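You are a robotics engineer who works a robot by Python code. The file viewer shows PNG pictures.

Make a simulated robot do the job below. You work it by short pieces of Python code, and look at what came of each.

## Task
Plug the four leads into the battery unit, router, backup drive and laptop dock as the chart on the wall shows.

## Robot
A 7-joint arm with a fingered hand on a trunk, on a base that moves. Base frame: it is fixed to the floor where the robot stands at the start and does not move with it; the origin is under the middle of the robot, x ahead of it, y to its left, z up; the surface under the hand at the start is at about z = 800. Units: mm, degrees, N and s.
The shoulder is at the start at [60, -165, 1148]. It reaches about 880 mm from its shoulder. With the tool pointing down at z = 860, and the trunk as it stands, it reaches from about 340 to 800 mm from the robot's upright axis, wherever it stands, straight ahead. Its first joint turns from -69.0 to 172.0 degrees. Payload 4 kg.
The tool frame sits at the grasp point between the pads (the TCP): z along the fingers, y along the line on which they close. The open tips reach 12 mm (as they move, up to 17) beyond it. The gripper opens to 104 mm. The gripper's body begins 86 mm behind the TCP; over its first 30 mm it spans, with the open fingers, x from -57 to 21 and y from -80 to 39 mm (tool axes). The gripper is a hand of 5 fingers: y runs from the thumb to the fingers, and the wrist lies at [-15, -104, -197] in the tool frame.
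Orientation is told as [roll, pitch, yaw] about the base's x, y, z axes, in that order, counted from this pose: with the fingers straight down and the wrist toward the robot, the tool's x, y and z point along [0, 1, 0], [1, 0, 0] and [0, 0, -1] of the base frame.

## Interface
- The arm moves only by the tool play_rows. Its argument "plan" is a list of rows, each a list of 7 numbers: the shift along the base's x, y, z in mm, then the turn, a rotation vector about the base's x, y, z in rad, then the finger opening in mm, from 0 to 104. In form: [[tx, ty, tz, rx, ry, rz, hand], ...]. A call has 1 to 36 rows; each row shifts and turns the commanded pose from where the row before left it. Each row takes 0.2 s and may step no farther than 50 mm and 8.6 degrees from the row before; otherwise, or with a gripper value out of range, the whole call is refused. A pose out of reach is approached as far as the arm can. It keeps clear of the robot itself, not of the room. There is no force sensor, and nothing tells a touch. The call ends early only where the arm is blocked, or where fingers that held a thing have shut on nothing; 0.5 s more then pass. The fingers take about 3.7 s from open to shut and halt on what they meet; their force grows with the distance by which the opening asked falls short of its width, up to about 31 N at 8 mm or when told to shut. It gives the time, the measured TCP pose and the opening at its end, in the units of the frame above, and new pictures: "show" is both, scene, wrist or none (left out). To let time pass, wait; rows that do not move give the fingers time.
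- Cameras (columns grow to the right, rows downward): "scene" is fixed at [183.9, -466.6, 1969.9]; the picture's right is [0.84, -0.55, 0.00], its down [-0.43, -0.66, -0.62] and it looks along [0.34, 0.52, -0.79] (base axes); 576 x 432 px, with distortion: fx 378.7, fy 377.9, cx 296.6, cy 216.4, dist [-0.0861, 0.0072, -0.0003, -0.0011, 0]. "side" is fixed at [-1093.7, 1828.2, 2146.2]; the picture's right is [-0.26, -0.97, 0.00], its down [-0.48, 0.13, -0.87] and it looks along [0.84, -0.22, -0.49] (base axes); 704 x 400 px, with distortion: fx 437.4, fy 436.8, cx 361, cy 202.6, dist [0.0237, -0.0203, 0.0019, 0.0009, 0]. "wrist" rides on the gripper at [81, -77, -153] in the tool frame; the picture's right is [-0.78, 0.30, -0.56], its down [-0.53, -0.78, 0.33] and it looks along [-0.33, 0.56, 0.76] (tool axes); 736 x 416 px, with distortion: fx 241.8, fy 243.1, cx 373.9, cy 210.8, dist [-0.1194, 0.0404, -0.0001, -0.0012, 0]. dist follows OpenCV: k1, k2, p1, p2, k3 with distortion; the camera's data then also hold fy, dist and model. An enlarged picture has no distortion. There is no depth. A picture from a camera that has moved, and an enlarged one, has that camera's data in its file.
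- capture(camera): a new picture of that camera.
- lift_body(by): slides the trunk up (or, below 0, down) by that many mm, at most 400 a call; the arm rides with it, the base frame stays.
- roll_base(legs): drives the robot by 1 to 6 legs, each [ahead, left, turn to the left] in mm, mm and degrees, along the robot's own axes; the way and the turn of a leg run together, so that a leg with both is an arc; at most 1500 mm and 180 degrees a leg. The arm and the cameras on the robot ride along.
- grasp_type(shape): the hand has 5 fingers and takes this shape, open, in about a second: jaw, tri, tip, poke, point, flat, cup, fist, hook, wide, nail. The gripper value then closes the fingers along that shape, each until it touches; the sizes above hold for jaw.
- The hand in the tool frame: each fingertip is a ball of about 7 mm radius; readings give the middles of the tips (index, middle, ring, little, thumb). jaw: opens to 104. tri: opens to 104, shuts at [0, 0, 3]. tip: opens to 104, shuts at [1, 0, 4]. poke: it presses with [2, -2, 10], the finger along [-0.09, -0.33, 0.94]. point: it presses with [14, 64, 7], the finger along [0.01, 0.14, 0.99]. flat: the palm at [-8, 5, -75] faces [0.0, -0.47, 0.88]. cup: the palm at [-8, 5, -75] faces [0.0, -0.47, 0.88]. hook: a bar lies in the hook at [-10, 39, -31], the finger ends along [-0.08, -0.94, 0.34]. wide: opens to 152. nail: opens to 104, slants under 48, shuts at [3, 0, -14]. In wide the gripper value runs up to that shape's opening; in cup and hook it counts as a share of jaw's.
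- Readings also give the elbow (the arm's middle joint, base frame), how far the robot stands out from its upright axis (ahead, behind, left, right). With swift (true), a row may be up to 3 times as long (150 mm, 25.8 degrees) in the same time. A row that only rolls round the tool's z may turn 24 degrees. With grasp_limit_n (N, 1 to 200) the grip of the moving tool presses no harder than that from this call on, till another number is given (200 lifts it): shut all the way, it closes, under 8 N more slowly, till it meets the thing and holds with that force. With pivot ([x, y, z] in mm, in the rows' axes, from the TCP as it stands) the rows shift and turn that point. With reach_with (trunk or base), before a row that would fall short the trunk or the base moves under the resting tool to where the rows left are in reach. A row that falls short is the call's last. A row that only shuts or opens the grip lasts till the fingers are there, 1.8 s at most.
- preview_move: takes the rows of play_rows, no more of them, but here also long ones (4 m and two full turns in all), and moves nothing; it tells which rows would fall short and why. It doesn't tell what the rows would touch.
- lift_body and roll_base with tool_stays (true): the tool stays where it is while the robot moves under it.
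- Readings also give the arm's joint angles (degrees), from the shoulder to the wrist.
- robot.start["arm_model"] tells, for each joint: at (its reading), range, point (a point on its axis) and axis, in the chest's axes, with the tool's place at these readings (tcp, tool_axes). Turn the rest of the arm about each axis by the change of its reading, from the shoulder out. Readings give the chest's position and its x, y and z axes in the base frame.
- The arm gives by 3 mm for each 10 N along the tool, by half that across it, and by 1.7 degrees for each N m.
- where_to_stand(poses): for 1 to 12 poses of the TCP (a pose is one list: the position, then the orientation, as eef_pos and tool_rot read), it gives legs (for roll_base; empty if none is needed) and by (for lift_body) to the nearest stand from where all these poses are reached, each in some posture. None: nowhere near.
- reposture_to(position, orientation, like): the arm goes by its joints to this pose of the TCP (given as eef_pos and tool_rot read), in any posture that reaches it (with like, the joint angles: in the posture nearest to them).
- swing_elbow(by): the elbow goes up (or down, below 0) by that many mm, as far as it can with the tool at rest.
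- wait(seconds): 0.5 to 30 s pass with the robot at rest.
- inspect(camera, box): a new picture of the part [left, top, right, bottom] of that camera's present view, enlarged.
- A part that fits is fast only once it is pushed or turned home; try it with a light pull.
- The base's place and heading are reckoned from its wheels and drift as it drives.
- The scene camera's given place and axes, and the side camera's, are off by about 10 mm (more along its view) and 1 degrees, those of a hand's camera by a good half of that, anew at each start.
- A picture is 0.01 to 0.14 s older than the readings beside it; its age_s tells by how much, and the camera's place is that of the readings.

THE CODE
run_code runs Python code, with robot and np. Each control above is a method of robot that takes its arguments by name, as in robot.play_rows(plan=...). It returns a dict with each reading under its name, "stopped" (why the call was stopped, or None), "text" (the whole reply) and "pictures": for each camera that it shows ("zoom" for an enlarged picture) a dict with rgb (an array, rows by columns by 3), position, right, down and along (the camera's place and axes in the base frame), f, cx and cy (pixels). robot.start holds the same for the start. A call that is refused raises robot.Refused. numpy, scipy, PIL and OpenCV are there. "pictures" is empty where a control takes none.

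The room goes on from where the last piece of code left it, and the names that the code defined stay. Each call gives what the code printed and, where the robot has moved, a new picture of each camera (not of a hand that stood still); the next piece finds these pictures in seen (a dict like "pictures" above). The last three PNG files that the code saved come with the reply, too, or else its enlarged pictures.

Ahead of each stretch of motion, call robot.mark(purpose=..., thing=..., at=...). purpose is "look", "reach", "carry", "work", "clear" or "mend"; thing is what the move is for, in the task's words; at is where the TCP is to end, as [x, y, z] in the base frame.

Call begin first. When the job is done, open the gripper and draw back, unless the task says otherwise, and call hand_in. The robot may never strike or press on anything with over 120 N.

Request:
begin()

```text
The code runs in /workdir/runs/start0.
t: 0.0
eef_pos: [538.1, -151.6, 1094.1]
tool_rot: [0.1, 0.1, 0.0]
finger_gap: 103.4
shape: jaw
fingertips: [[5.7, 58.0, 3.1], [-11.2, 59.2, 4.0], [-28.2, 59.6, 0.1], [-43.0, 56.6, -19.5], [0.1, -58.7, 2.1]]
joint angles: [67.6, 35.8, -31.5, 113.0, 50.2, -115.5, 43.2]
elbow: [330.8, -356.4, 1054.7]
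trunk travel left (down, up): [-643.0, 267.0]
robot x, y, heading: [-2.0, 0.6, 0.1]
stands out: [614.0, 240.0, 240.0, 436.0]
chest position: [2.8, -3.2, 1146.7]
chest axes: [[1.0, 0.0, -0.0027], [0.0, 1.0, 0.0025], [0.0027, -0.0025, 1.0]]
at 0 s; pictures: scene, wrist, side
```

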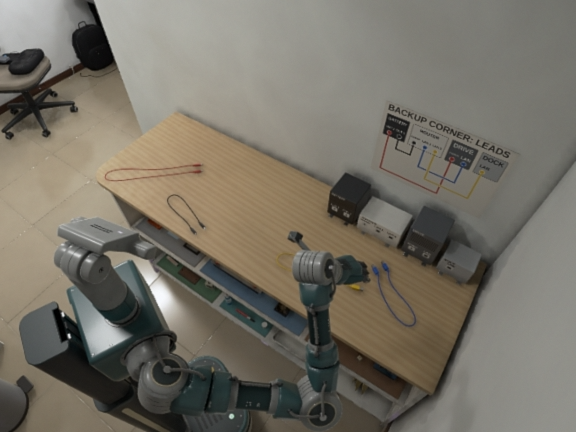

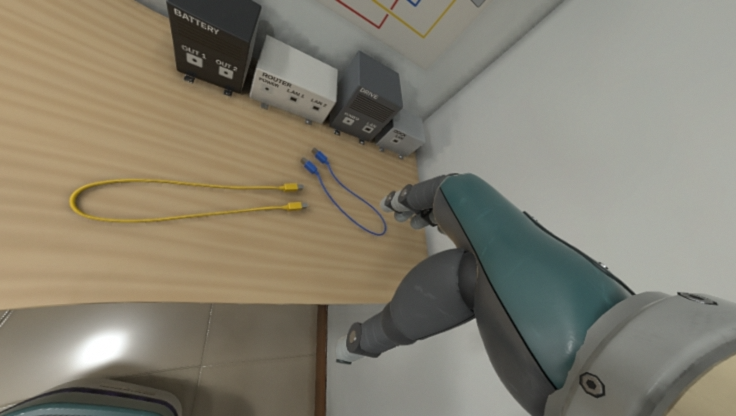

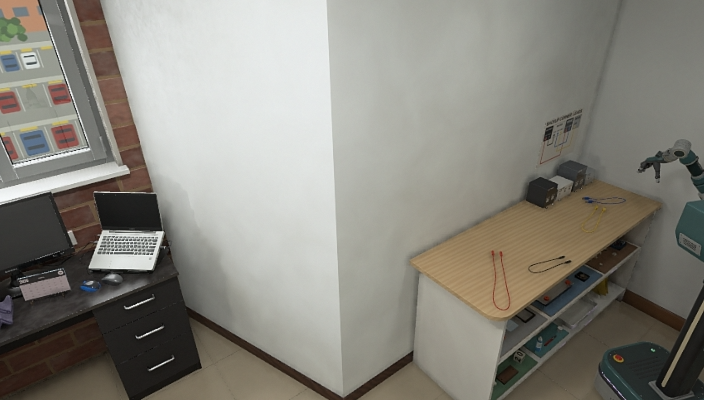

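```python
from PIL import Image
import cv2, json
def sv(p,name,scale=1):
    im=Image.fromarray(p['rgb'] if isinstance(p,dict) else p)
    if scale!=1: im=im.resize((int(im.width*scale),int(im.height*scale)),Image.LANCZOS)
    im.save(name)
r=robot.inspect(camera='scene',box=[370,90,520,215]); z1=r['pictures']['zoom']; sv(z1,'a.png')
print(r['text'])
print({k:(v if k!='rgb' else v.shape) for k,v in z1.items()})
r=robot.inspect(camera='scene',box=[320,165,490,295]); z2=r['pictures']['zoom']; sv(z2,'b.png')
r=robot.inspect(camera='wrist',box=[160,0,430,170]); z3=r['pictures']['zoom']; sv(z3,'c.png')
print(robot.start.keys())
print(robot.start['arm_model'])
print({k:{a:b for a,b in v.items() if a!='rgb'} for k,v in robot.start['pictures'].items()})
```

```text
3.33 times; it has an f, cx and cy of its own
{'position': array([ 183.9, -466.6, 1969.9]), 'right': array([ 0.8379, -0.5458,  0.    ]), 'down': array([-0.4296, -0.6597, -0.6167]), 'along': array([ 0.3365,  0.5167, -0.7872]), 'f': 1259.8, 'cx': -223.1, 'cy': 439.9, 'age_s': 0.05, 'rgb': (435, 576, 3)}
dict_keys(['stopped', 'text', 't', 'eef_pos', 'tool_rot', 'finger_gap', 'shape', 'fingertips', 'joint angles', 'elbow', 'trunk travel left (down, up)', 'robot x, y, heading', 'stands out', 'chest position', 'chest axes', 'pictures', 'arm_model'])
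{'at': [67.59, 35.76, -31.49, 113.04, 50.22, -115.52, 43.2], 'range': [[-66.0, 170.0], [-23.0, 147.0], [-147.0, 147.0], [2.0, 144.0], [-164.0, 164.0], [-115.0, 115.0], [-172.0, 172.0]], 'point': [[56.9, -92.2, 0.3], [56.9, -162.2, 0.5], [133.5, -221.9, -30.7], [324.4, -352.6, -90.1], [369.9, -296.5, -14.9], [427.2, -161.5, 145.9], [460.5, -161.7, 102.1]], 'axis': [[0.0, -1.0, 0.0025], [-0.3788, -0.0023, -0.9255], [0.751, -0.5851, -0.306], [-0.2633, -0.6904, 0.6739], [0.2633, 0.6206, 0.7386], [0.5448, -0.7275, 0.417], [0.605, -0.0034, -0.7962]], 'slides': [False, False, False, False, False, False, False], 'tcp': [532.4, -147.3, -51.0], 'tool_axes': [[0.0003, 1.0, -0.004], [1.0, -0.0003, 0.004], [0.004, -0.004, -1.0]]}
{'scene': {'position': array([ 183.9, -466.6, 1969.9]), 'right': array([ 0.8379, -0.5458,  0.    ]), 'down': array([-0.4296, -0.6597, -0.6167]), 'along': array([ 0.3365,  0.5167, -0.7872]), 'f': 378.7, 'cx': 296.6, 'cy': 216.4, 'fy': 377.9, 'dist': array([-0.0861,  0.0072, -0.0003, -0.0011,  0.    ]), 'model': 'radial', 'age_s': 0.05}, 'wrist': {'position': array([ 462. ,  -72. , 1247.1]), 'right': array([ 0.296 , -0.7769,  0.5557]), 'down': array([-0.7777, -0.5338, -0.332 ]), 'along': array([ 0.5545, -0.334 , -0.7622]), 'f': 241.8, 'cx': 373.9, 'cy': 210.8, 'fy': 243.1, 'dist': array([-1.194e-01,  4.040e-02, -1.000e-04, -1.200e-03,  0.000e+00]), 'model': 'radial', 'age_s': 0.04}, 'side': {'position': array([-1093.7,  1828.2,  2146.2]), 'right': array([-0.2586, -0.966 ,  0.    ]), 'down': array([-0.477 ,  0.1277, -0.8696]), 'along': array([ 0.84  , -0.2248, -0.4938]), 'f': 437.4, 'cx': 361.0, 'cy': 202.6, 'fy': 436.8, 'dist': array([ 0.0237, -0.0203,  0.0019,  0.0009,  0.    ]), 'model': 'radial', 'age_s': 0.044}}
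at 0 s; pictures: a.png, b.png, c.png
```

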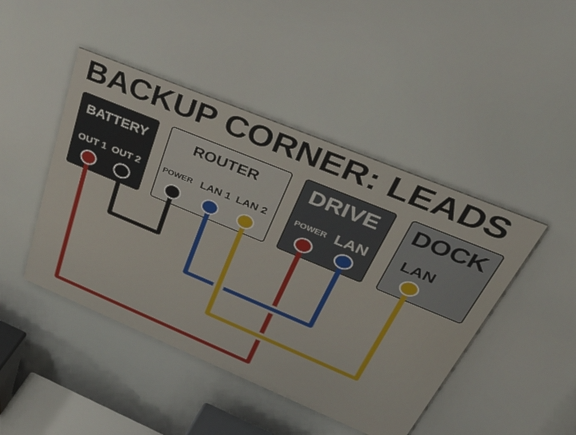

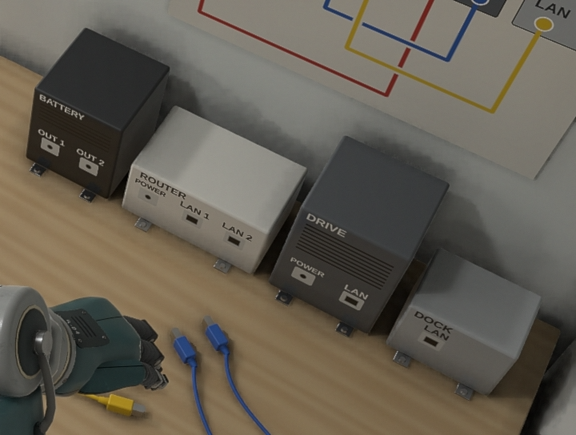

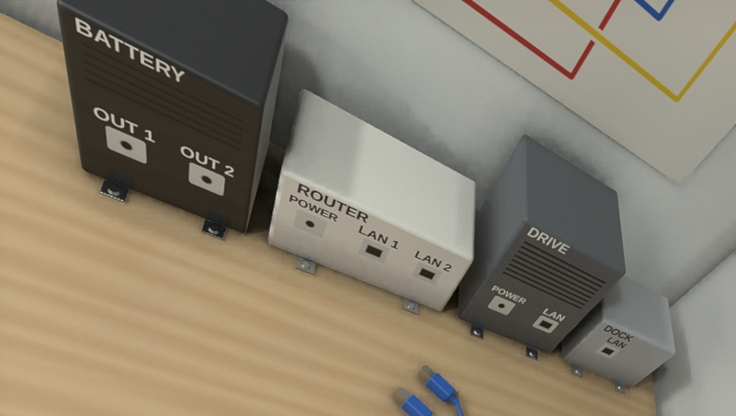

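```python
def zoom(cam,box,name=None,scale=1):
    z=robot.inspect(camera=cam,box=[int(b) for b in box])['pictures']['zoom']
    if name: sv(z,name,scale)
    return z
zw1=zoom('wrist',[250,140,373,215],'a.png')
zs1=zoom('scene',[140,150,236,240],'b.png')
zs2=zoom('scene',[330,245,426,317],'c.png')
```

```text
at 0 s; pictures: a.png, b.png, c.png
```

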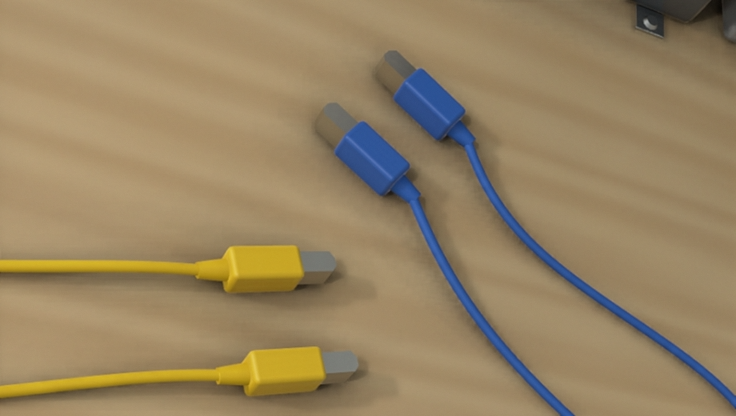

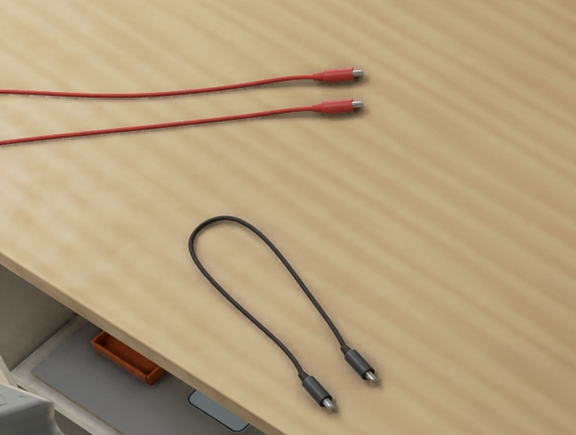

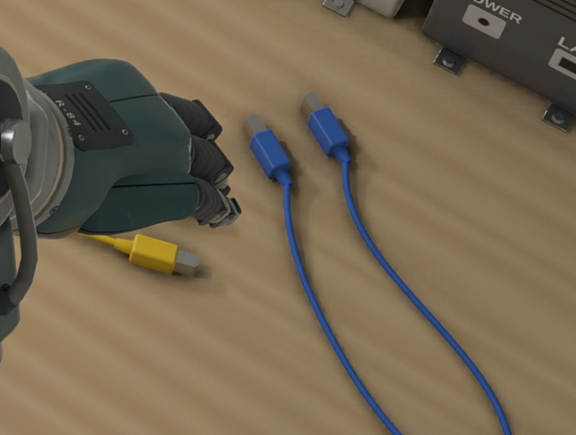

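```python
from scipy.spatial.transform import Rotation as Rot
from scipy.optimize import least_squares
np.set_printoptions(precision=2,suppress=True,linewidth=150)
def camR(p): 
    R=np.stack([p['right'],p['down'],p['along']],1).astype(float)
    u,s,vt=np.linalg.svd(R); return u@vt
def nrm(p,uv):
    K=np.array([[p['f'],0,p['cx']],[0,p.get('fy',p['f']),p['cy']],[0,0,1]],float)
    d=np.array(p.get('dist',np.zeros(5)),float)
    q=cv2.undistortPointsIter(np.array(uv,float).reshape(-1,1,2),K,d,None,None,(3,100,1e-10)).reshape(-1,2)
    return np.c_[q,np.ones(len(q))]
def ray(p,uv):
    d=camR(p)@nrm(p,uv)[0]; return np.array(p['position'],float),d/np.linalg.norm(d)
def onz(p,uv,z):
    o,d=ray(p,uv); return o+d*(z-o[2])/d[2]
def proj(p,X):
    K=np.array([[p['f'],0,p['cx']],[0,p.get('fy',p['f']),p['cy']],[0,0,1]],float)
    d=np.array(p.get('dist',np.zeros(5)),float)
    Xc=(np.array(X,float).reshape(-1,3)-p['position'])@camR(p)
    return cv2.projectPoints(Xc,np.zeros(3),np.zeros(3),K,d)[0].reshape(-1,2)
def tri(obs):
    A=np.zeros((3,3));b=np.zeros(3);rs=[]
    for p,uv in obs:
        o,d=ray(p,uv);M=np.eye(3)-np.outer(d,d);A+=M;b+=M@o;rs.append((o,M))
    X=np.linalg.solve(A,b);return X,[round(float(np.linalg.norm(M@(X-o))),2) for o,M in rs]
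pairs={'out1':((50,147),(126,145)),'out2':((88,166),(207,180)),'rpow':((148,197),(309,224)),'lan1':((192,218),(374,251)),'lan2':((234,240),(427,274)),'dpow':((303,276),(501,305)),'dlan':((352,300),(546,325)),'klan':((430,341),(607,351))}
for k,(a,b) in pairs.items(): print(k,*tri([(z2,a),(z3,b)]))
print('blue tipA',*tri([(zs2,(253,117)),(zw1,(325,110))]))
print('blue tipB',*tri([(zs2,(309,95)),(zw1,(386,57))]))
print('blue bootA',*tri([(zs2,(287,184)),(zw1,(414,199))]))
print('blue bootB',*tri([(zs2,(346,162)),(zw1,(469,143))]))
print('yel tip',*tri([(zs2,(199,265)),(zw1,(335,264))]),*tri([(zs2,(199,265)),(zw1,(358,364))]))
S0=robot.start['pictures']
for uv in [(180,112),(96,168),(435,394),(488,262)]: print(uv,onz(S0['scene'],uv,800))
for uv in [(362,73),(320,77),(362,105),(320,108),(374,378),(347,351),(332,408),(303,376)]: print(uv,onz(zs1,uv,805))
zoom('side',[470,235,590,320],'a.png');zoom('side',[515,150,635,220],'b.png'); zoom('wrist',[245,65,335,125],'c.png')
```

```text
out1 [802.5  204.63 850.99] [12.66, 12.66]
out2 [805.74 144.36 874.1 ] [12.95, 12.95]
rpow [827.83  72.03 882.17] [11.1, 11.1]
lan1 [845.79  22.52 886.64] [10.93, 10.93]
lan2 [865.08 -22.2  885.52] [9.93, 9.93]
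dpow [897.43 -92.96 882.7 ] [8.08, 8.08]
dlan [ 919.25 -141.89  881.62] [8.34, 8.34]
klan [ 953.2  -217.95  878.87] [6.83, 6.83]
blue tipA [750.72 -61.69 867.97] [7.01, 7.01]
blue tipB [788.99 -67.56 864.55] [7.48, 7.48]
blue bootA [ 740.49 -103.55  866.51] [5.53, 5.53]
blue bootB [ 780.36 -109.88  860.91] [6.06, 6.06]
yel tip [694.05 -99.87 845.83] [11.95, 11.95] [ 666.31 -116.02  874.42] [2.74, 2.74]
(180, 112) [ 555.92 1193.33  800.  ]
(96, 168) [  81.28 1023.45  800.  ]
(435, 394) [ 662.57 -477.69  800.  ]
(488, 262) [1156.59 -260.83  800.  ]
(362, 73) [494.31 766.98 805.  ]
(320, 77) [459.72 783.25 805.  ]
(362, 105) [477.05 728.83 805.  ]
(320, 108) [443.54 746.11 805.  ]
(374, 378) [356.94 440.3  805.  ]
(347, 351) [350.   477.26 805.  ]
(332, 408) [316.65 431.36 805.  ]
(303, 376) [309.98 473.27 805.  ]
at 0 s; pictures: a.png, b.png, c.png
```

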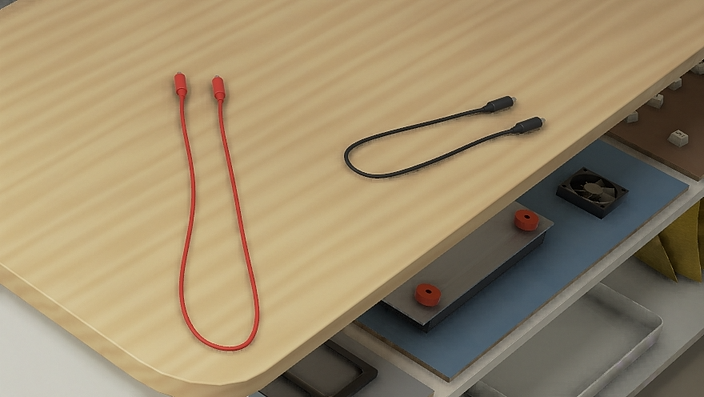

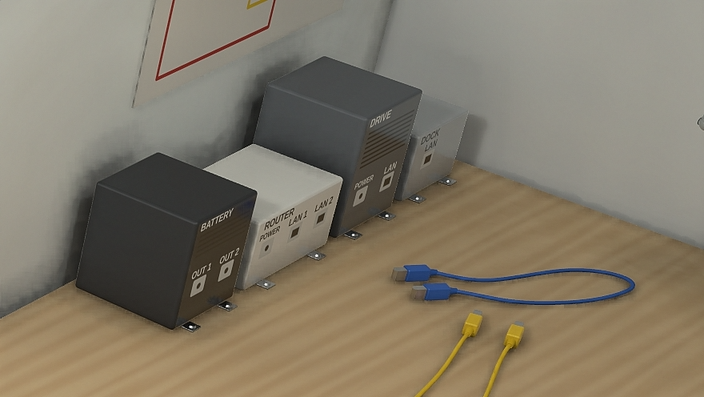

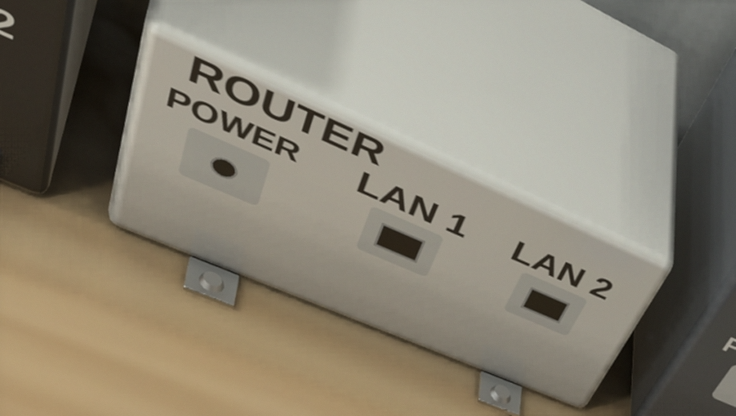

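```python
zd1=zoom('side',[515,150,635,220]); zd2=zoom('side',[470,235,590,320])
zs3=zoom('scene',[320,168,416,250],'a.png',2)
zs4=zoom('scene',[392,200,488,290],'b.png',2)
sv(zd1,'c.png',2)
```

```text
at 0 s; pictures: a.png, b.png, c.png
```

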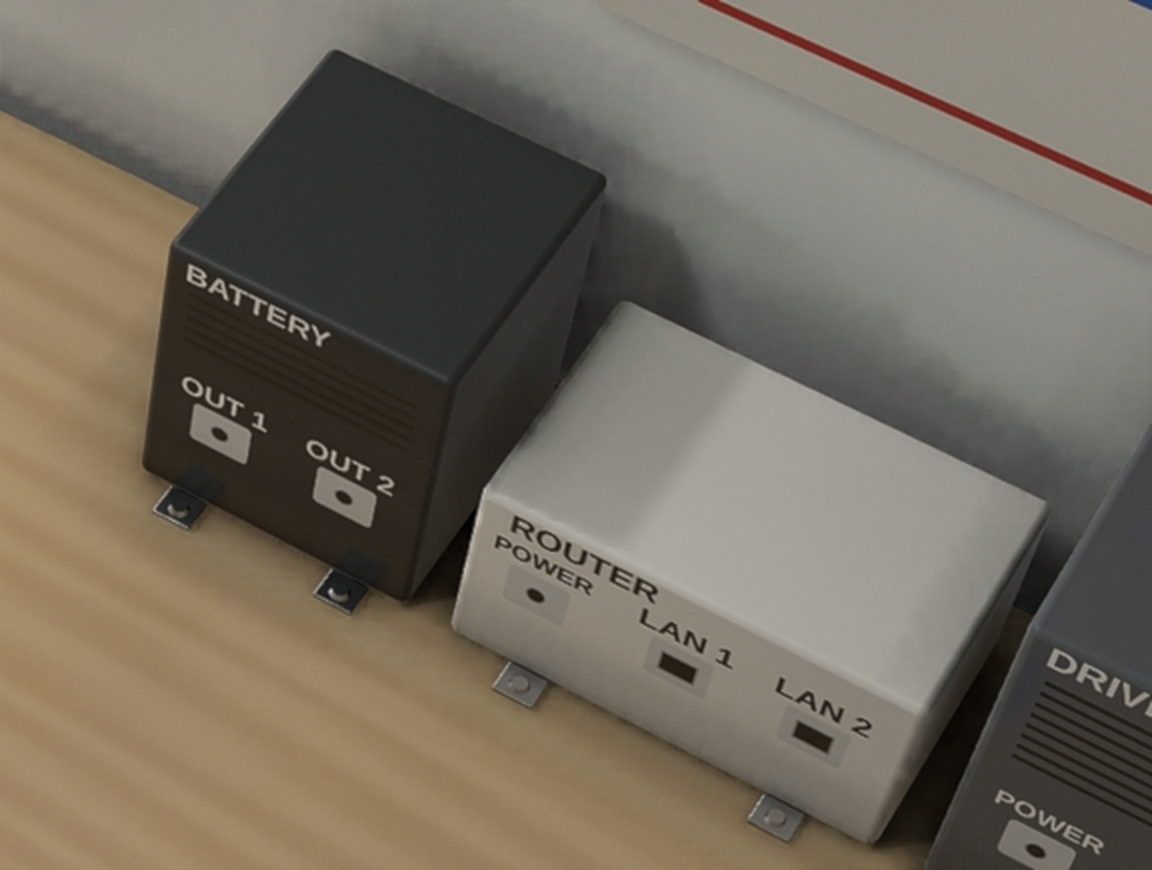

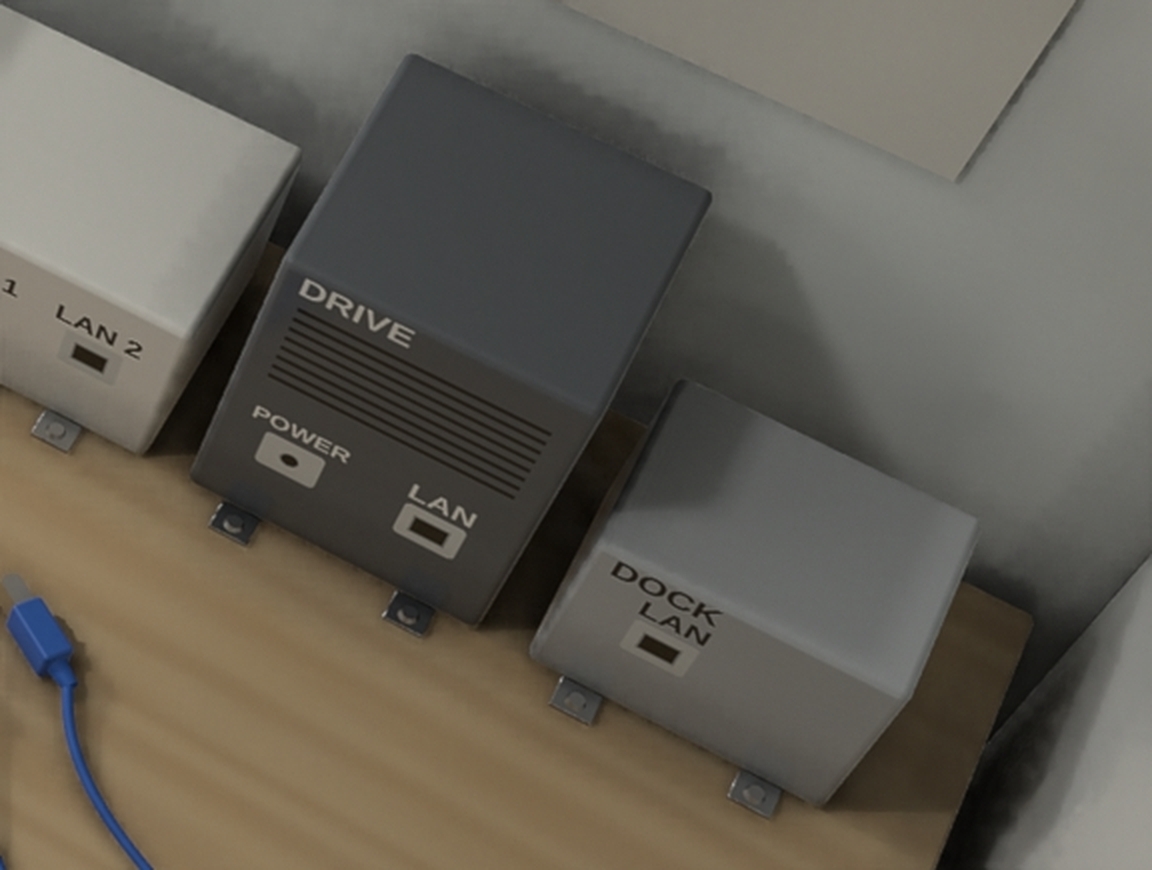

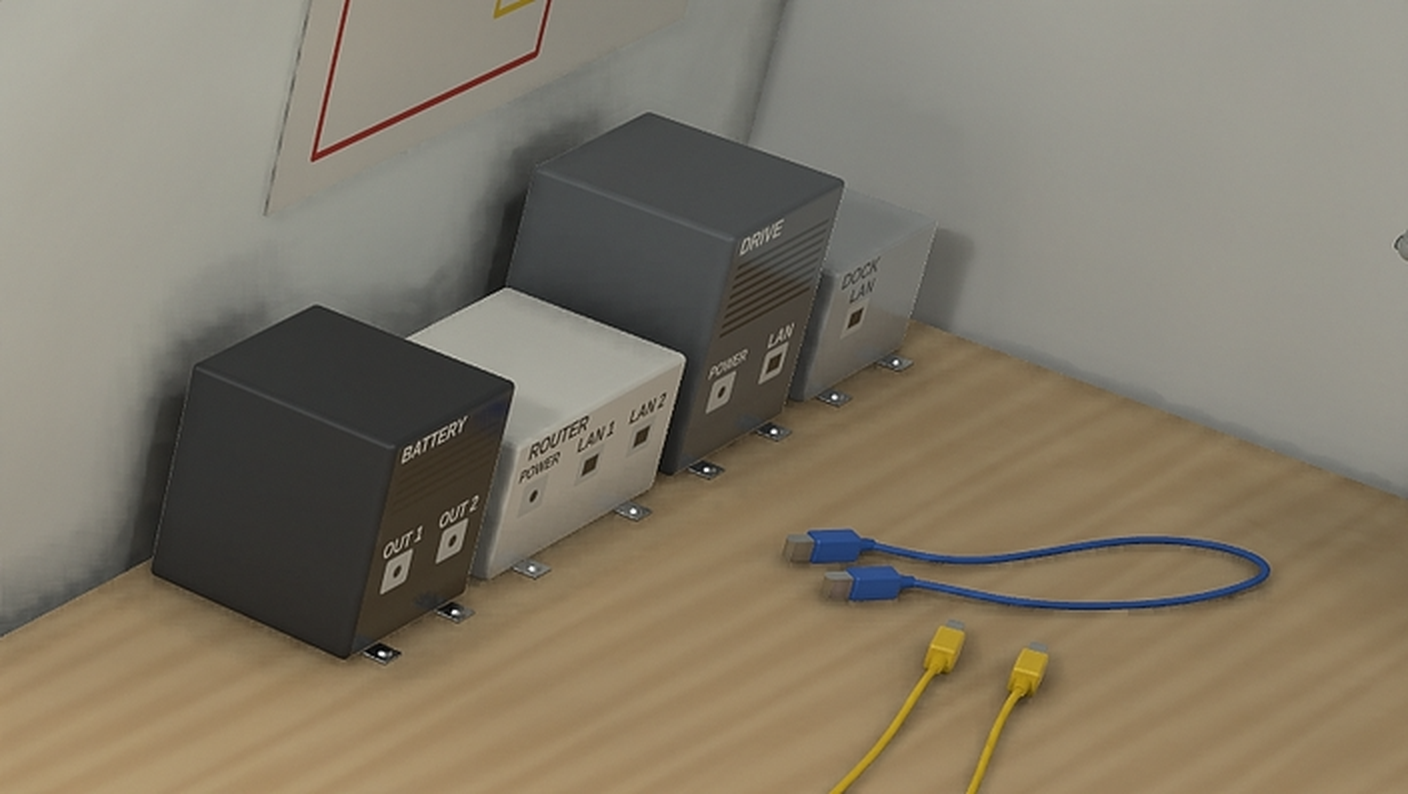

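```python
h=lambda u,v:((u-0.5)/2,(v-0.5)/2)
O=[] # (name, cam, pic, uv)
def add(cam,p,d,f=lambda u,v:(u,v)):
    for k,uv in d.items(): O.append((k,cam,p,f(*uv)))
add('scene',zs3,dict(out1=(220,434),out2=(344,497),rpow=(536,595),lan1=(678,667),lan2=(813,737),s1=(179,508),s2=(340,590),s3=(520,685),s4=(776,817),bFL=(172,246),bFR=(449,382),bBL=(335,50),bBR=(606,179),rFR=(918,714),rBR=(1048,503)),h)
add('scene',zs4,dict(dpow=(290,460),dlan=(430,532),klan=(659,649),s5=(234,524),s6=(408,614),s7=(575,701),s8=(755,793),dFL=(285,262),dFR=(594,417),dBL=(412,54),dBR=(712,194)),h)
add('side',zd1,dict(out1=(397,572),out2=(452,541),rpow=(533,496),lan1=(589,465),lan2=(641,436),dpow=(720,393),dlan=(773,363),klan=(855,318),s1=(381,654),s2=(454,612),s3=(531,569),s4=(633,511),s5=(706,469),s6=(773,432),s7=(834,397),s8=(895,362),bFL=(392,446),bFR=(514,382),bBL=(194,366),bBR=(317,305),rFR=(686,355),rBR=(507,288),dFL=(733,240),dFR=(844,180),dBL=(535,167),dBR=(648,112),bA=(914,584),bB=(875,546),y1=(934,673)),h)
add('wrist',z3,dict(out1=(126,145),out2=(207,180),rpow=(309,224),lan1=(374,251),lan2=(427,274),dpow=(501,305),dlan=(546,325),klan=(607,351),s1=(114,189),s2=(214,229),s3=(306,265),s4=(410,306),s5=(477,332),s6=(532,353),s7=(578,371),s8=(621,388),bFR=(260,105),rFR=(472,261),rBR=(475,181),dFL=(528,220),dFR=(625,274),dBL=(526,135),dBR=(618,193)))
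add('scene',zs2,dict(bA=(287,184),bB=(346,162),y2=(112,241)))
add('side',zd1,dict(y2=(1016,697)),h)
add('wrist',zw1,dict(bA=(414,199),bB=(469,143),y1=(197,270),y2=(218,376)))
add('scene',zs1,dict(r1=(339,75),r2=(339,106),k1=(359,363),k2=(316,391)))
add('side',zd2,dict(r1=(181,84),r2=(218,87),k1=(500,104),k2=(529,125)))
add('scene',z1,dict(c1=(57,275),c2=(248,360)))
add('side',zd1,dict(c1=(314,160),c2=(538,53)),h)
add('wrist',z3,dict(c2=(573,77),c3=(677,99)))
add('scene',z1,dict(c3=(357,378)))
names=sorted({o[0] for o in O}); cams=['scene','side','wrist']
X0={n:tri([(o[2],o[3]) for o in O if o[0]==n])[0] for n in names}
N=[nrm(o[2],o[3])[0] for o in O]; CR=[camR(o[2]) for o in O]
hts=dict(**{f's{i}':2 for i in range(1,9)},bA=7,bB=7,y1=7,y2=7,r1=6,r2=6,k1=6,k2=6)
def res(x):
    r=[];C={c:x[6*i:6*i+6] for i,c in enumerate(cams)};zt=x[18];P=dict(zip(names,x[19:].reshape(-1,3)))
    RR={c:Rot.from_rotvec(np.radians(C[c][3:])).as_matrix() for c in cams}
    for o,n,R in zip(O,N,CR):
        Xc=(P[o[0]]-o[2]['position']-C[o[1]][:3])@(RR[o[1]]@R)
        r+=list((Xc[:2]/Xc[2]-n[:2])*o[2]['f']/0.8)
    for c,s in zip(cams,[1,1,.55]): r+=list(C[c][:3]/(8*s))+list(C[c][3:]/(0.7*s))
    for k,v in hts.items(): r.append((P[k][2]-zt-v)/1.0)
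    r.append((zt-800)/10)
    return np.array(r)
x0=np.r_[np.zeros(18),800,np.concatenate([X0[n] for n in names])]
s=least_squares(res,x0,loss='soft_l1');x=s.x
print(s.cost,x[:18].reshape(3,6),x[18])
P=dict(zip(names,x[19:].reshape(-1,3)))
for n in names: print(n,P[n])
CAMC={c:x[6*i:6*i+6].copy() for i,c in enumerate(cams)}
d=P['out1']-P['klan'];print(np.degrees(np.arctan2(d[1],d[0]))-90)
```

```text
33.11114450480647 [[ -7.82 -10.03   9.65  -0.98  -0.38   0.1 ]
 [  1.63  -1.18  -5.46   0.45   0.4    0.23]
 [  1.26   2.61  -0.61   0.05  -0.13  -0.03]] 800.5257617915069
bA [ 778.56 -107.76  807.75]
bB [ 818.58 -115.15  807.73]
bBL [904.12 269.96 928.1 ]
bBR [947.11 166.83 928.94]
bFL [797.19 224.61 928.34]
bFR [839.84 122.71 929.72]
c1 [ 974.34  167.72 1004.23]
c2 [1059.83  -32.66 1005.47]
c3 [1102.04 -122.06 1042.88]
dBL [1030.63  -24.76  948.86]
dBR [1075.58 -131.72  949.74]
dFL [922.74 -70.02 948.89]
dFR [ 967.66 -176.71  948.82]
dlan [ 955.86 -150.43  845.56]
dpow [933.94 -98.35 845.29]
k1 [350.26 425.5  806.82]
k2 [310.46 418.91 806.62]
klan [ 990.54 -231.8   845.98]
lan1 [880.33  25.57 845.63]
lan2 [900.54 -22.41 845.81]
out1 [806.49 196.17 845.62]
out2 [827.22 148.33 845.48]
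r1 [470.64 735.1  806.69]
r2 [454.83 699.31 806.6 ]
rBR [1011.34   -7.68  885.77]
rFR [912.25 -49.99 884.51]
rpow [857.83  76.96 845.65]
s1 [797.18 201.69 802.24]
s2 [824.48 138.33 802.32]
s3 [853.82  69.58 802.14]
s4 [893.94 -23.9  802.38]
s5 [923.76 -94.11 802.42]
s6 [ 952.17 -159.86  802.42]
s7 [ 978.26 -221.2   802.71]
s8 [1005.83 -284.63  802.89]
y1 [699.44 -56.73 807.32]
y2 [668.34 -82.01 807.36]
23.270338703358036
at 0 s; pictures: none, as the robot has not moved
```

```python
def cor(p,cam):
    q=dict(p);c=CAMC[cam];R=Rot.from_rotvec(np.radians(c[3:])).as_matrix()@camR(p)
    q['position']=p['position']+c[:3];q['right'],q['down'],q['along']=R.T;return q
TA=23.2
def Rz(a): return Rot.from_euler('z',a,degrees=True).as_matrix()
def Ry(a): return Rot.from_euler('y',a,degrees=True).as_matrix()
def Rx(a): return Rot.from_euler('x',a,degrees=True).as_matrix()
def T(X): return np.array(X)@Rz(TA)
def B(X): return Rz(TA)@np.array(X,float)
sc=cor(S0['scene'],'scene')
for uv in [(180,112),(96,168),(435,394),(488,262),(250,280)]: print(uv,T(onz(sc,uv,800)))
print('wall/floor',T(onz(S0['wrist'],(317,310),0)),T(onz(S0['wrist'],(315,410),0)))
for k in ['out1','out2','rpow','lan1','lan2','dpow','dlan','klan','bA','bB','y1','y2','r1','r2','k1','k2']: print(k,T(P[k]))
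robot.mark(purpose='reach',thing='blue lead plug',at=[822,-97,808])
r=robot.grasp_type(shape='tip');print(r['text'])
zoom('side',[600,120,704,210],'a.png')
zoom('scene',[280,215,390,305],'b.png')
```

```text
(180, 112) [953.46 833.47 800.  ]
(96, 168) [456.9  862.78 800.  ]
(435, 394) [ 414.19 -729.34  800.  ]
(488, 262) [ 959.41 -723.56  800.  ]
(250, 280) [410.77 -40.78 800.  ]
wall/floor [ 395.14 -732.78    0.  ] [ -50.11 -737.44    0.  ]
out1 [ 818.55 -137.41  845.62]
out2 [ 818.76 -189.54  845.48]
rpow [ 818.77 -267.2   845.65]
lan1 [ 819.22 -323.29  845.63]
lan2 [ 818.89 -375.35  845.81]
dpow [ 819.68 -458.32  845.29]
dlan [ 819.31 -514.81  845.56]
klan [ 819.12 -603.27  845.98]
bA [ 673.15 -405.75  807.75]
bB [ 707.02 -428.31  807.73]
y1 [ 620.53 -327.68  807.32]
y2 [ 581.99 -338.66  807.36]
r1 [722.17 490.25 806.69]
r2 [693.54 463.58 806.6 ]
k1 [489.56 253.11 806.82]
k2 [450.38 262.73 806.62]
t: 0.9
eef_pos: [538.4, -152.7, 1094.1]
tool_rot: [0.1, 0.1, 0.0]
finger_gap: 103.0
shape: tip
fingertips: [[1.2, 58.5, 2.2], [-8.6, -3.6, -42.3], [-24.9, -7.6, -50.7], [-36.7, -8.2, -56.7], [0.1, -58.7, 2.1]]
joint angles: [67.6, 35.8, -31.4, 113.1, 50.3, -115.6, 43.3]
elbow: [330.8, -356.4, 1054.7]
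trunk travel left (down, up): [-643.0, 267.0]
robot x, y, heading: [-2.0, 0.6, 0.1]
stands out: [605.0, 240.0, 240.0, 437.0]
chest position: [2.7, -3.2, 1146.7]
chest axes: [[1.0, 0.0, -0.0026], [0.0, 1.0, 0.0025], [0.0026, -0.0025, 1.0]]
at 1 s; pictures: scene, wrist, side, a.png, b.png
```

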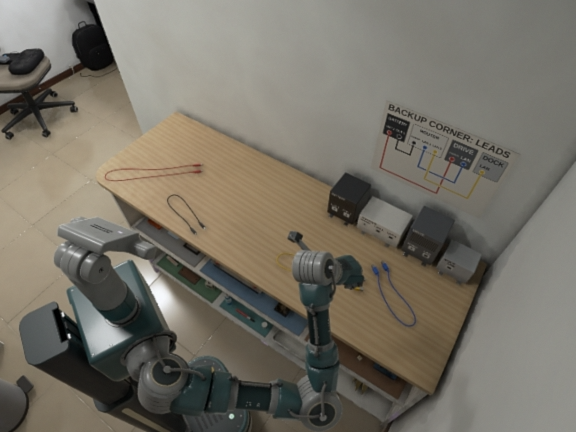

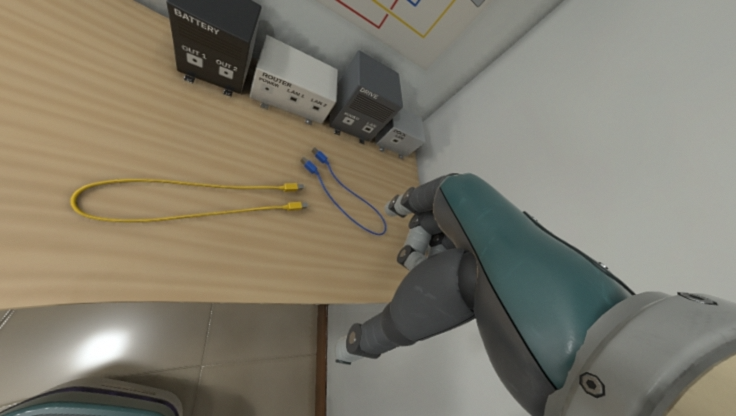

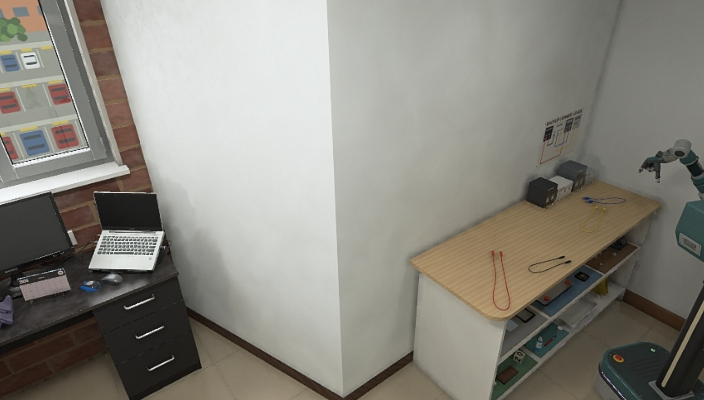

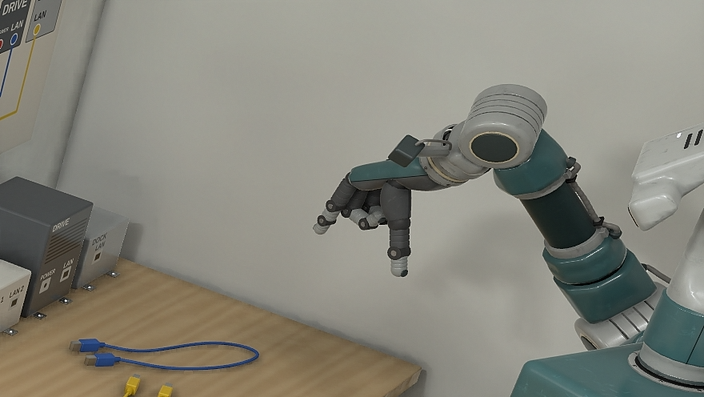

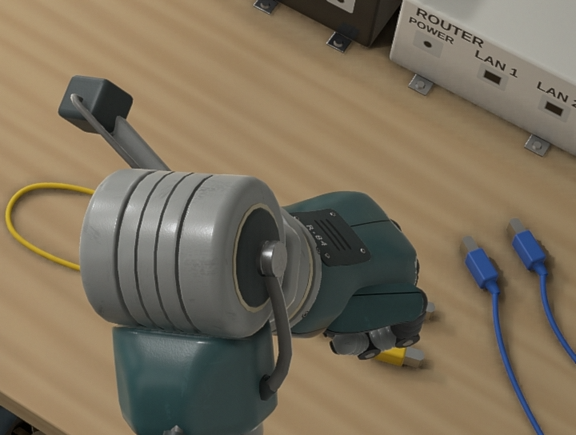

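```python
R0=np.array([[0,1,0],[1,0,0],[0,0,-1.]]).T
def poseof(r): return np.array(r['eef_pos'],float),Rot.from_euler('xyz',r['tool_rot'],degrees=True).as_matrix()@R0
last=r
za=zoom('wrist',[330,170,480,290],'a.png')
zb=zoom('side',[632,152,672,188],'b.png')
zc=zoom('wrist',[272,140,342,216],'c.png',1.5)
print(za['f'],zb['f'],zc['f'])
w=cor(zw1,'wrist')
for k,uv,z in [('y1 rear top',(228,246),814),('y1 rear top2',(236,277),814),('front top',(299,246),814),('front top2',(304,277),814),('nose',(331,251),812),('nose2',(335,272),812),('boot',(197,270),807)]: print(k,T(onz(w,uv,z)))
```

```text
815.6 4844.8 1292.7
y1 rear top [ 629.37 -335.75  814.  ]
y1 rear top2 [ 617.95 -339.71  814.  ]
front top [ 636.22 -360.57  814.  ]
front top2 [ 624.1  -363.45  814.  ]
nose [ 638.49 -373.06  812.  ]
nose2 [ 630.16 -375.23  812.  ]
boot [ 620.81 -327.75  807.  ]
at 1 s; pictures: a.png, b.png, c.png
```

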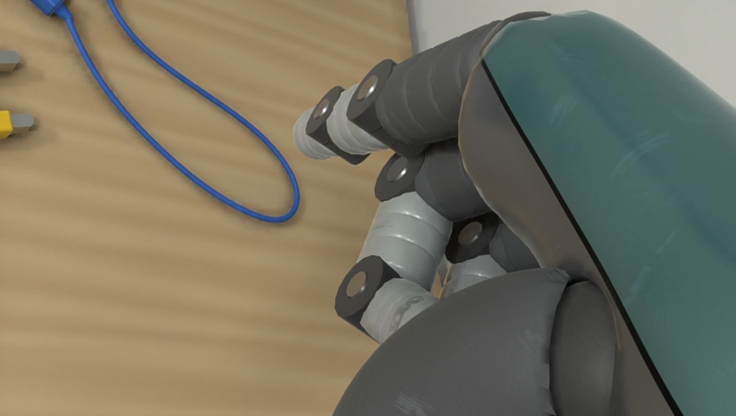

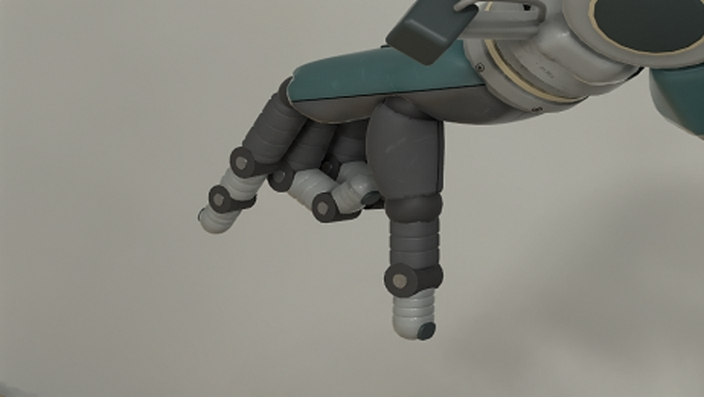

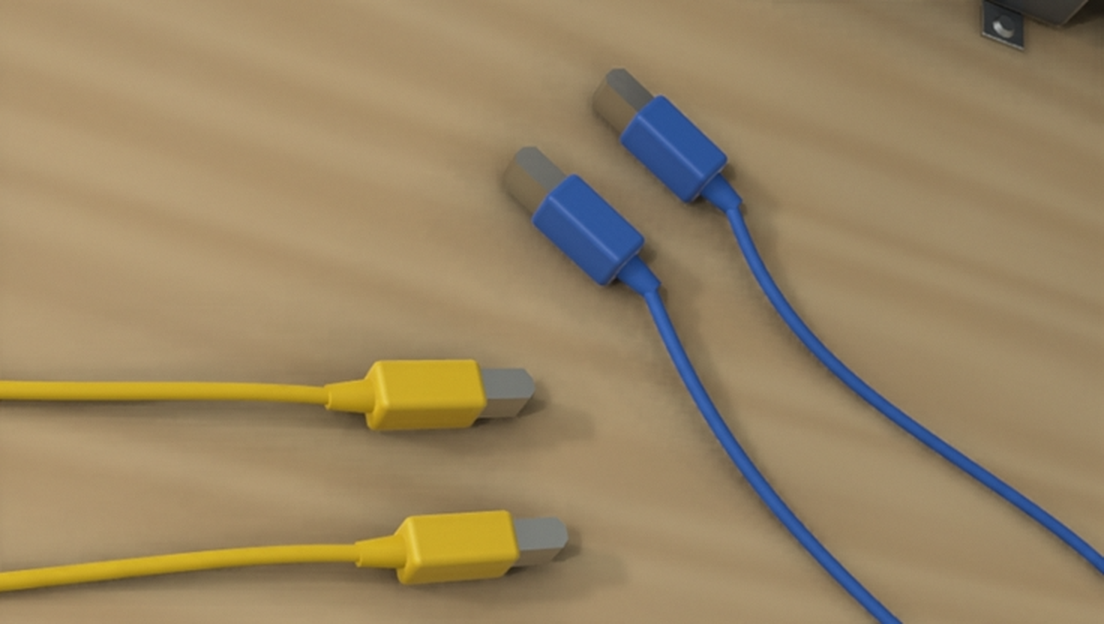

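```python
AM=robot.start['arm_model']
AX=np.array(AM['axis']);AX/=np.linalg.norm(AX,axis=1)[:,None];PT=np.array(AM['point']);Q0=np.array(AM['at']);LIM=np.array(AM['range'])
def rv(v): return cv2.Rodrigues(np.array(v,float))[0]
def lg(R): return Rot.from_matrix(R).as_rotvec()
def fk(q,full=False):
    R=np.eye(3);t=np.zeros(3);ps=[];ax=[]
    for i in range(7):
        ps.append(R@PT[i]+t);ax.append(R@AX[i])
        Ri=rv(AX[i]*np.radians(q[i]-Q0[i]));t=t+R@(PT[i]-Ri@PT[i]);R=R@Ri
    p=R@np.array(AM['tcp'])+t;Rt=R@np.array(AM['tool_axes']).T
    return (p,Rt,np.array(ps),np.array(ax)) if full else (p,Rt)
def ik(p,R,q,n=60):
    q=np.array(q,float);mid=LIM.mean(1);hr=(LIM[:,1]-LIM[:,0])/2
    for it in range(n):
        pc,Rc,ps,ax=fk(q,True)
        e=np.r_[(p-pc)/300,cv2.Rodrigues(R@Rc.T)[0].ravel()]
        J=np.r_[np.cross(ax,pc-ps).T/300,ax.T]
        Ji=J.T@np.linalg.inv(J@J.T+1e-3*np.eye(6))
        g=-((q-mid)/hr)**7*(0.3 if it<n-8 else 0)
        dq=Ji@e+(np.eye(7)-Ji@J)@g
        dq*=min(1,0.3/ (np.abs(dq).max()+1e-9))
        q=np.clip(q+np.degrees(dq),LIM[:,0],LIM[:,1])
    pc,Rc=fk(q);return q,np.linalg.norm(p-pc)+np.degrees(np.linalg.norm(lg(R@Rc.T)))
TILT=30
def Rtool(a,tilt=None):
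    # a: plug direction in table frame
    t=TILT if tilt is None else tilt
    return Rz(TA+a)@Ry(-t)@np.diag([1,-1,-1.])
def chk(stand,pt,a,q=None,tilt=None):
    u,v,hd,z=stand;c=B([u,v,z]);Rc=Rz(TA+hd)
    best=None
    for q0 in ([q] if q is not None else [Q0,[50,40,-30,70,50,-40,0],[50,80,-60,70,-50,40,0]]):
        q1,e=ik(Rc.T@(B(pt)-c),Rc.T@Rtool(a,tilt),q0)
        m=np.minimum(q1-LIM[:,0],LIM[:,1]-q1).min()
        sc_=m-10*e
        if best is None or sc_>best[0]: best=(sc_,q1,e,m,T(c+Rc@fk(q1,True)[2][3]))
    return best[1:]
print(Rtool(0).T@Rz(TA))
for stand in [(130,-80,0,1147),(130,-80,0,1280),(130,-80,-23,1230),(130,-80,20,1230)]:
    print(stand)
    for n,pt,a in [('out1',(800,-137,845),0),('lan1',(800,-323,845),0),('klan',(800,-603,845),0),('blue',(720,-415,808),50),('yel',(585,-355,808),-75),('blk',(489,253,808),-103),('blk2',(550,-50,808),130),('red',(693,463,808),-48)]:
        q,e,m,el=chk(stand,pt,a);print('  ',n,q.round(),round(e,1),round(m),el.round())
```

```text
[[ 0.87  0.    0.5 ]
 [-0.   -1.    0.  ]
 [ 0.5  -0.   -0.87]]
(130, -80, 0, 1147)
   out1 [  90.    9. -116.   71. -121.   90.  -10.] 0.0 25 [ 526. -276. 1140.]
   lan1 [  90.   35. -114.   83. -132.   83.  -19.] 0.0 32 [ 477. -421. 1138.]
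   klan [ 40.  26.   8.  64. -13. -71.  82.] 0.0 44 [ 396. -395.  926.]
   blue [ 12.  45.  -8.  98.  32. -58.  65.] 0.0 46 [ 256. -483.  916.]
   yel [  91.   34. -124.   88.  -84.  103.   47.] 0.0 12 [ 477. -421. 1145.]
   blk [  68.  -23.  -86.   19.  100. -113.  -87.] 232.3 0 [ 470.  -91. 1034.]
   blk2 [ 26.  35. -42. 113.  65. -64.  17.] 0.0 31 [ 326. -428.  898.]
   red [  76.  -23.  -94.   24. -106.  115.   50.] 506.5 0 [ 482.  -91. 1070.]
(130, -80, 0, 1280)
   out1 [  74.    3. -117.   53. -130.   81.  -10.] 0.0 26 [ 511. -241. 1176.]
   lan1 [ 30.   8. -17.  68. -28. -79. 115.] 0.0 31 [ 374. -283.  999.]
   klan [ 38.  31. -12.  45.  -6. -53. 102.] 0.0 43 [ 384. -413. 1062.]
   blue [ 11.  41. -18.  81.  26. -38.  67.] 0.0 63 [ 254. -461. 1028.]
   yel [  71.   29. -116.   70.  -97.   98.   43.] 0.0 17 [ 474. -390. 1172.]
   blk [  55.  -18.  -87.   19.   87. -106.  -91.] 289.5 5 [ 448. -117. 1102.]
   blk2 [ 19.  32. -47.  96.  65. -49.   1.] 0.0 48 [ 299. -409. 1006.]
   red [  67.  -17.  -97.   20. -117.  115.   48.] 629.8 0 [ 480. -126. 1152.]
(130, -80, -23, 1230)
   out1 [ 58. -23. -75.  30.   4. -83. 142.] 55.2 0 [ 420. -216. 1074.]
   lan1 [  78.   -2. -116.   51. -133.   70.  -27.] 0.0 21 [ 435. -352. 1153.]
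   klan [ 64.   5. -36.  16.  -4. -45. 102.] 0.0 14 [ 400. -390. 1097.]
   blue [ 34.  23. -37.  75.  27. -47.  56.] 0.0 46 [ 248. -437.  975.]
   yel [  77.    0. -120.   57.  -94.  103.   33.] 0.0 12 [ 428. -365. 1143.]
   blk [   6.  -23.   -7.   44.  -67. -115.  172.] 622.3 0 [ 222. -149.  922.]
   blk2 [ 35.  13. -63.  89.  67. -58.  -0.] 0.0 36 [ 279. -386.  961.]
   red [  33.  -23.  -53.   19.   -7. -115.  172.] 776.4 0 [ 339. -185.  979.]
(130, -80, 20, 1230)
   out1 [  81.   34. -116.   80. -129.   89.   -1.] 0.0 26 [ 569. -277. 1178.]
   lan1 [ 20.   5.  22.  88. -39. -80.  94.] 0.0 28 [ 380. -203.  921.]
   klan [ 15.  36.  33.  65.  -9. -62.  84.] 0.0 53 [ 393. -378.  976.]
   blue [-21.  41.  23.  96.  32. -44.  62.] 0.0 45 [ 249. -455.  991.]
   yel [  72.   60. -112.   91.  -96.   99.   50.] 0.0 16 [ 501. -421. 1167.]
   blk [ 64. -16. -85.  19. -81. 105.  89.] 100.3 7 [ 473.   -6. 1095.]
   blk2 [ -1.  50. -25. 113.  65. -44.  14.] 0.0 31 [ 340. -449. 1007.]
   red [  76.  -15.  -93.   19. -111.  114.   41.] 399.7 1 [ 496.   -3. 1155.]
at 1 s; pictures: none, as the robot has not moved
```

```python
import time
t0=time.time()
for tilt in [30,20]:
  for stand in [(140,-80,0,1200),(140,-80,0,1350),(140,0,-20,1250)]:
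    print(tilt,stand)
    for seq in [(0,-30,-60,-75,-90,-110),(60,120,150,180,210,240)]:
        q=[30,8,-17,68,-28,-79,115]
        for a in seq:
            q,e,m,el=chk(stand,(600,-350,808),a,q,tilt);print('  ',a,q.round(),round(e,1),round(m),el.round())
print(time.time()-t0)
```

```text
30 (140, -80, 0, 1200)
   0 [ -5.   2.  -1. 119. -36. -86.  95.] 0.0 25 [ 188. -253.  860.]
   -30 [  6. -11.   2. 106. -58. -99. 112.] 0.0 12 [ 252. -180.  870.]
   -60 [  20.  -20.   15.   90.  -72. -109.  131.] 0.0 3 [ 328. -132.  906.]
   -75 [  29.  -23.   26.   81.  -78. -112.  142.] 1.0 0 [ 369. -118.  934.]
   -90 [  40.  -23.   40.   72.  -84. -114.  154.] 20.5 0 [ 412. -122.  966.]
   -110 [  61.  -23.   79.   62. -103. -107.  172.] 28.5 0 [ 481. -128. 1051.]
   60 [-17.  52.  -4. 118.  27. -46.  73.] 0.0 26 [ 156. -510.  994.]
   120 [ 11.  58. -20.  88. 103. -60. -26.] 0.0 55 [ 251. -529. 1024.]
   150 [ 34.  53. -39.  70. 108. -83. -52.] 0.0 32 [ 330. -506. 1031.]
   180 [ 58.  47. -74.  56. 118. -94. -77.] 0.0 21 [ 410. -477. 1076.]
   210 [  71.   38.  -98.   50.  119. -102.  -99.] 0.0 13 [ 462. -434. 1105.]
   240 [  77.   32. -111.   57.  112. -104. -117.] 0.0 11 [ 485. -408. 1126.]
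30 (140, -80, 0, 1350)
   0 [ -8.   5.  -5.  94. -39. -67. 116.] 0.0 28 [ 171. -271. 1012.]
   -30 [  3.  -6.   1.  82. -52. -85. 134.] 0.0 17 [ 238. -207. 1014.]
   -60 [ 19. -15.  17.  64. -63. -96. 153.] 0.0 8 [ 325. -161. 1046.]
   -75 [ 30. -18.  34.  53. -72. -97. 164.] 0.0 5 [ 376. -149. 1076.]
   -90 [ 44. -18.  60.  40. -87. -95. 172.] 8.3 0 [ 432. -156. 1119.]
   -110 [ 53.  -7.  80.  21. -92. -99. 172.] 44.0 0 [ 471. -221. 1149.]
   60 [ -9.  45. -22.  93.  12. -25.  80.] 0.0 51 [ 176. -479. 1107.]
   120 [ 48.  55. -96.  61. -18.  38. 108.] 0.0 51 [ 350. -511. 1209.]
   150 [ 48.  41. -86.  37. -39.  70.  98.] 0.0 35 [ 400. -451. 1173.]
   180 [ 53.  19. -88.   2. -54.  95.  72.] 12.7 0 [ 461. -336. 1157.]
   210 [ 56.  13. -94.   2. -68. 101.  55.] 22.6 0 [ 474. -300. 1161.]
   240 [ 56.   6. -98.   2. -86. 101.  36.] 9.1 0 [ 476. -261. 1156.]
30 (140, 0, -20, 1250)
   0 [  6.   9. -17. 100. -27. -76.  99.] 0.0 32 [ 173. -233.  917.]
   -30 [ 13.  -6. -13.  88. -48. -91. 118.] 0.0 17 [ 240. -168.  926.]
   -60 [  26.  -16.   -2.   68.  -60. -103.  140.] 0.0 7 [ 321. -137.  965.]
   -75 [  34.  -20.   10.   55.  -65. -107.  153.] 0.0 3 [ 363. -133.  998.]
   -90 [  47.  -23.   31.   39.  -75. -107.  168.] 0.0 0 [ 408. -141. 1045.]
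   -110 [  63.  -14.   66.   12.  -90. -108.  172.] 37.0 0 [ 443. -212. 1104.]
   60 [ 16.  45. -34.  95.  42. -38.  50.] 0.0 49 [ 137. -419. 1017.]
   120 [ 42.  35. -43.  54.  99. -72. -45.] 0.0 43 [ 266. -414. 1047.]
   150 [ 62.  14. -53.   7.  95. -95. -85.] 1.4 5 [ 398. -339. 1107.]
   180 [  66.    8.  -68.    5.   94. -106. -105.] 32.2 3 [ 421. -307. 1119.]
   210 [  67.    2.  -86.    5.   92. -111. -126.] 37.6 3 [ 437. -271. 1121.]
   240 [  67.   -5. -102.    5.   88. -110. -149.] 18.5 3 [ 443. -234. 1113.]
20 (140, -80, 0, 1200)
   0 [  1.  -3.   3. 116. -39. -93.  83.] 0.0 20 [ 225. -225.  861.]
   -30 [  12.  -14.    8.  104.  -59. -103.  101.] 0.0 9 [ 284. -165.  881.]
   -60 [  26.  -22.   22.   89.  -72. -111.  122.] 0.0 1 [ 353. -125.  921.]
   -75 [  34.  -23.   33.   81.  -77. -114.  133.] 7.4 0 [ 389. -120.  947.]
   -90 [  45.  -23.   50.   74.  -85. -113.  145.] 35.6 0 [ 432. -124.  984.]
   -110 [  72.  -23.   97.   67. -110.  -99.  166.] 24.0 0 [ 501. -128. 1098.]
   60 [-10.  50.  -8. 120.  22. -60.  69.] 0.0 24 [ 177. -500.  979.]
   120 [ 10.  64. -25.  96.  94. -51. -21.] 0.0 48 [ 243. -543. 1048.]
   150 [ 27.  56. -34.  81. 102. -75. -51.] 0.0 40 [ 303. -518. 1032.]
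   180 [ 51.  52. -63.  68. 111. -88. -77.] 0.0 27 [ 375. -501. 1069.]
   210 [  68.   45.  -90.   61.  116.  -96. -101.] 0.0 19 [ 433. -469. 1107.]
   240 [  76.   39. -105.   64.  111. -100. -120.] 0.0 15 [ 465. -440. 1129.]
20 (140, -80, 0, 1350)
   0 [ -3.   6.  -5.  93. -34. -77. 107.] 0.0 29 [ 200. -274. 1011.]
   -30 [  8.  -7.   4.  81. -48. -90. 125.] 0.0 16 [ 263. -206. 1018.]
   -60 [ 23. -15.  23.  64. -60. -98. 144.] 0.0 8 [ 342. -163. 1053.]
   -75 [ 33. -18.  40.  55. -69. -98. 154.] 0.0 5 [ 388. -151. 1084.]
   -90 [ 46. -18.  68.  46. -86. -94. 166.] 0.0 5 [ 440. -154. 1129.]
   -110 [ 55. -10.  87.  33. -93. -96. 172.] 20.5 0 [ 474. -202. 1156.]
   60 [ -7.  43. -22.  96.   8. -39.  75.] 0.0 48 [ 184. -468. 1096.]
   120 [  54.   59. -105.   72.  -18.   23.  106.] 0.0 42 [ 349. -523. 1233.]
   150 [ 48.  50. -88.  55. -42.  54.  99.] 0.0 53 [ 373. -488. 1195.]
   180 [ 52.  36. -86.  35. -55.  78.  79.] 0.0 33 [ 423. -428. 1175.]
   210 [ 55.  23. -91.  19. -66.  92.  56.] 0.0 17 [ 462. -356. 1169.]
   240 [ 58.  20. -99.  26. -78.  95.  41.] 0.0 20 [ 471. -343. 1175.]
20 (140, 0, -20, 1250)
   0 [ 11.   5. -16.  97. -28. -85.  90.] 0.0 28 [ 206. -225.  921.]
   -30 [ 18.  -8.  -9.  84. -47. -97. 109.] 0.0 15 [ 270. -166.  936.]
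   -60 [  30.  -17.    4.   65.  -58. -106.  132.] 0.0 6 [ 341. -141.  979.]
   -75 [  38.  -21.   17.   54.  -63. -108.  145.] 0.0 2 [ 378. -139. 1011.]
   -90 [  49.  -23.   40.   41.  -75. -107.  159.] 0.0 0 [ 416. -145. 1056.]
   -110 [  64.  -16.   77.   20.  -95. -106.  172.] 19.9 0 [ 446. -207. 1110.]
   60 [ 16.  41. -32.  97.  31. -50.  50.] 0.0 47 [ 150. -404. 1001.]
   120 [ 39.  39. -44.  67.  93. -64. -41.] 0.0 51 [ 239. -426. 1047.]
   150 [ 53.  29. -56.  43. 100. -83. -73.] 0.0 32 [ 321. -401. 1077.]
   180 [  66.    7.  -69.    2.   97. -100. -113.] 6.1 0 [ 424. -304. 1122.]
   210 [  67.    2.  -83.    2.   94. -107. -134.] 17.9 0 [ 437. -273. 1123.]
   240 [  68.    3.  -96.   16.   90. -108. -149.] 7.8 7 [ 434. -279. 1120.]
0.772080659866333
at 1 s; pictures: none, as the robot has not moved
```

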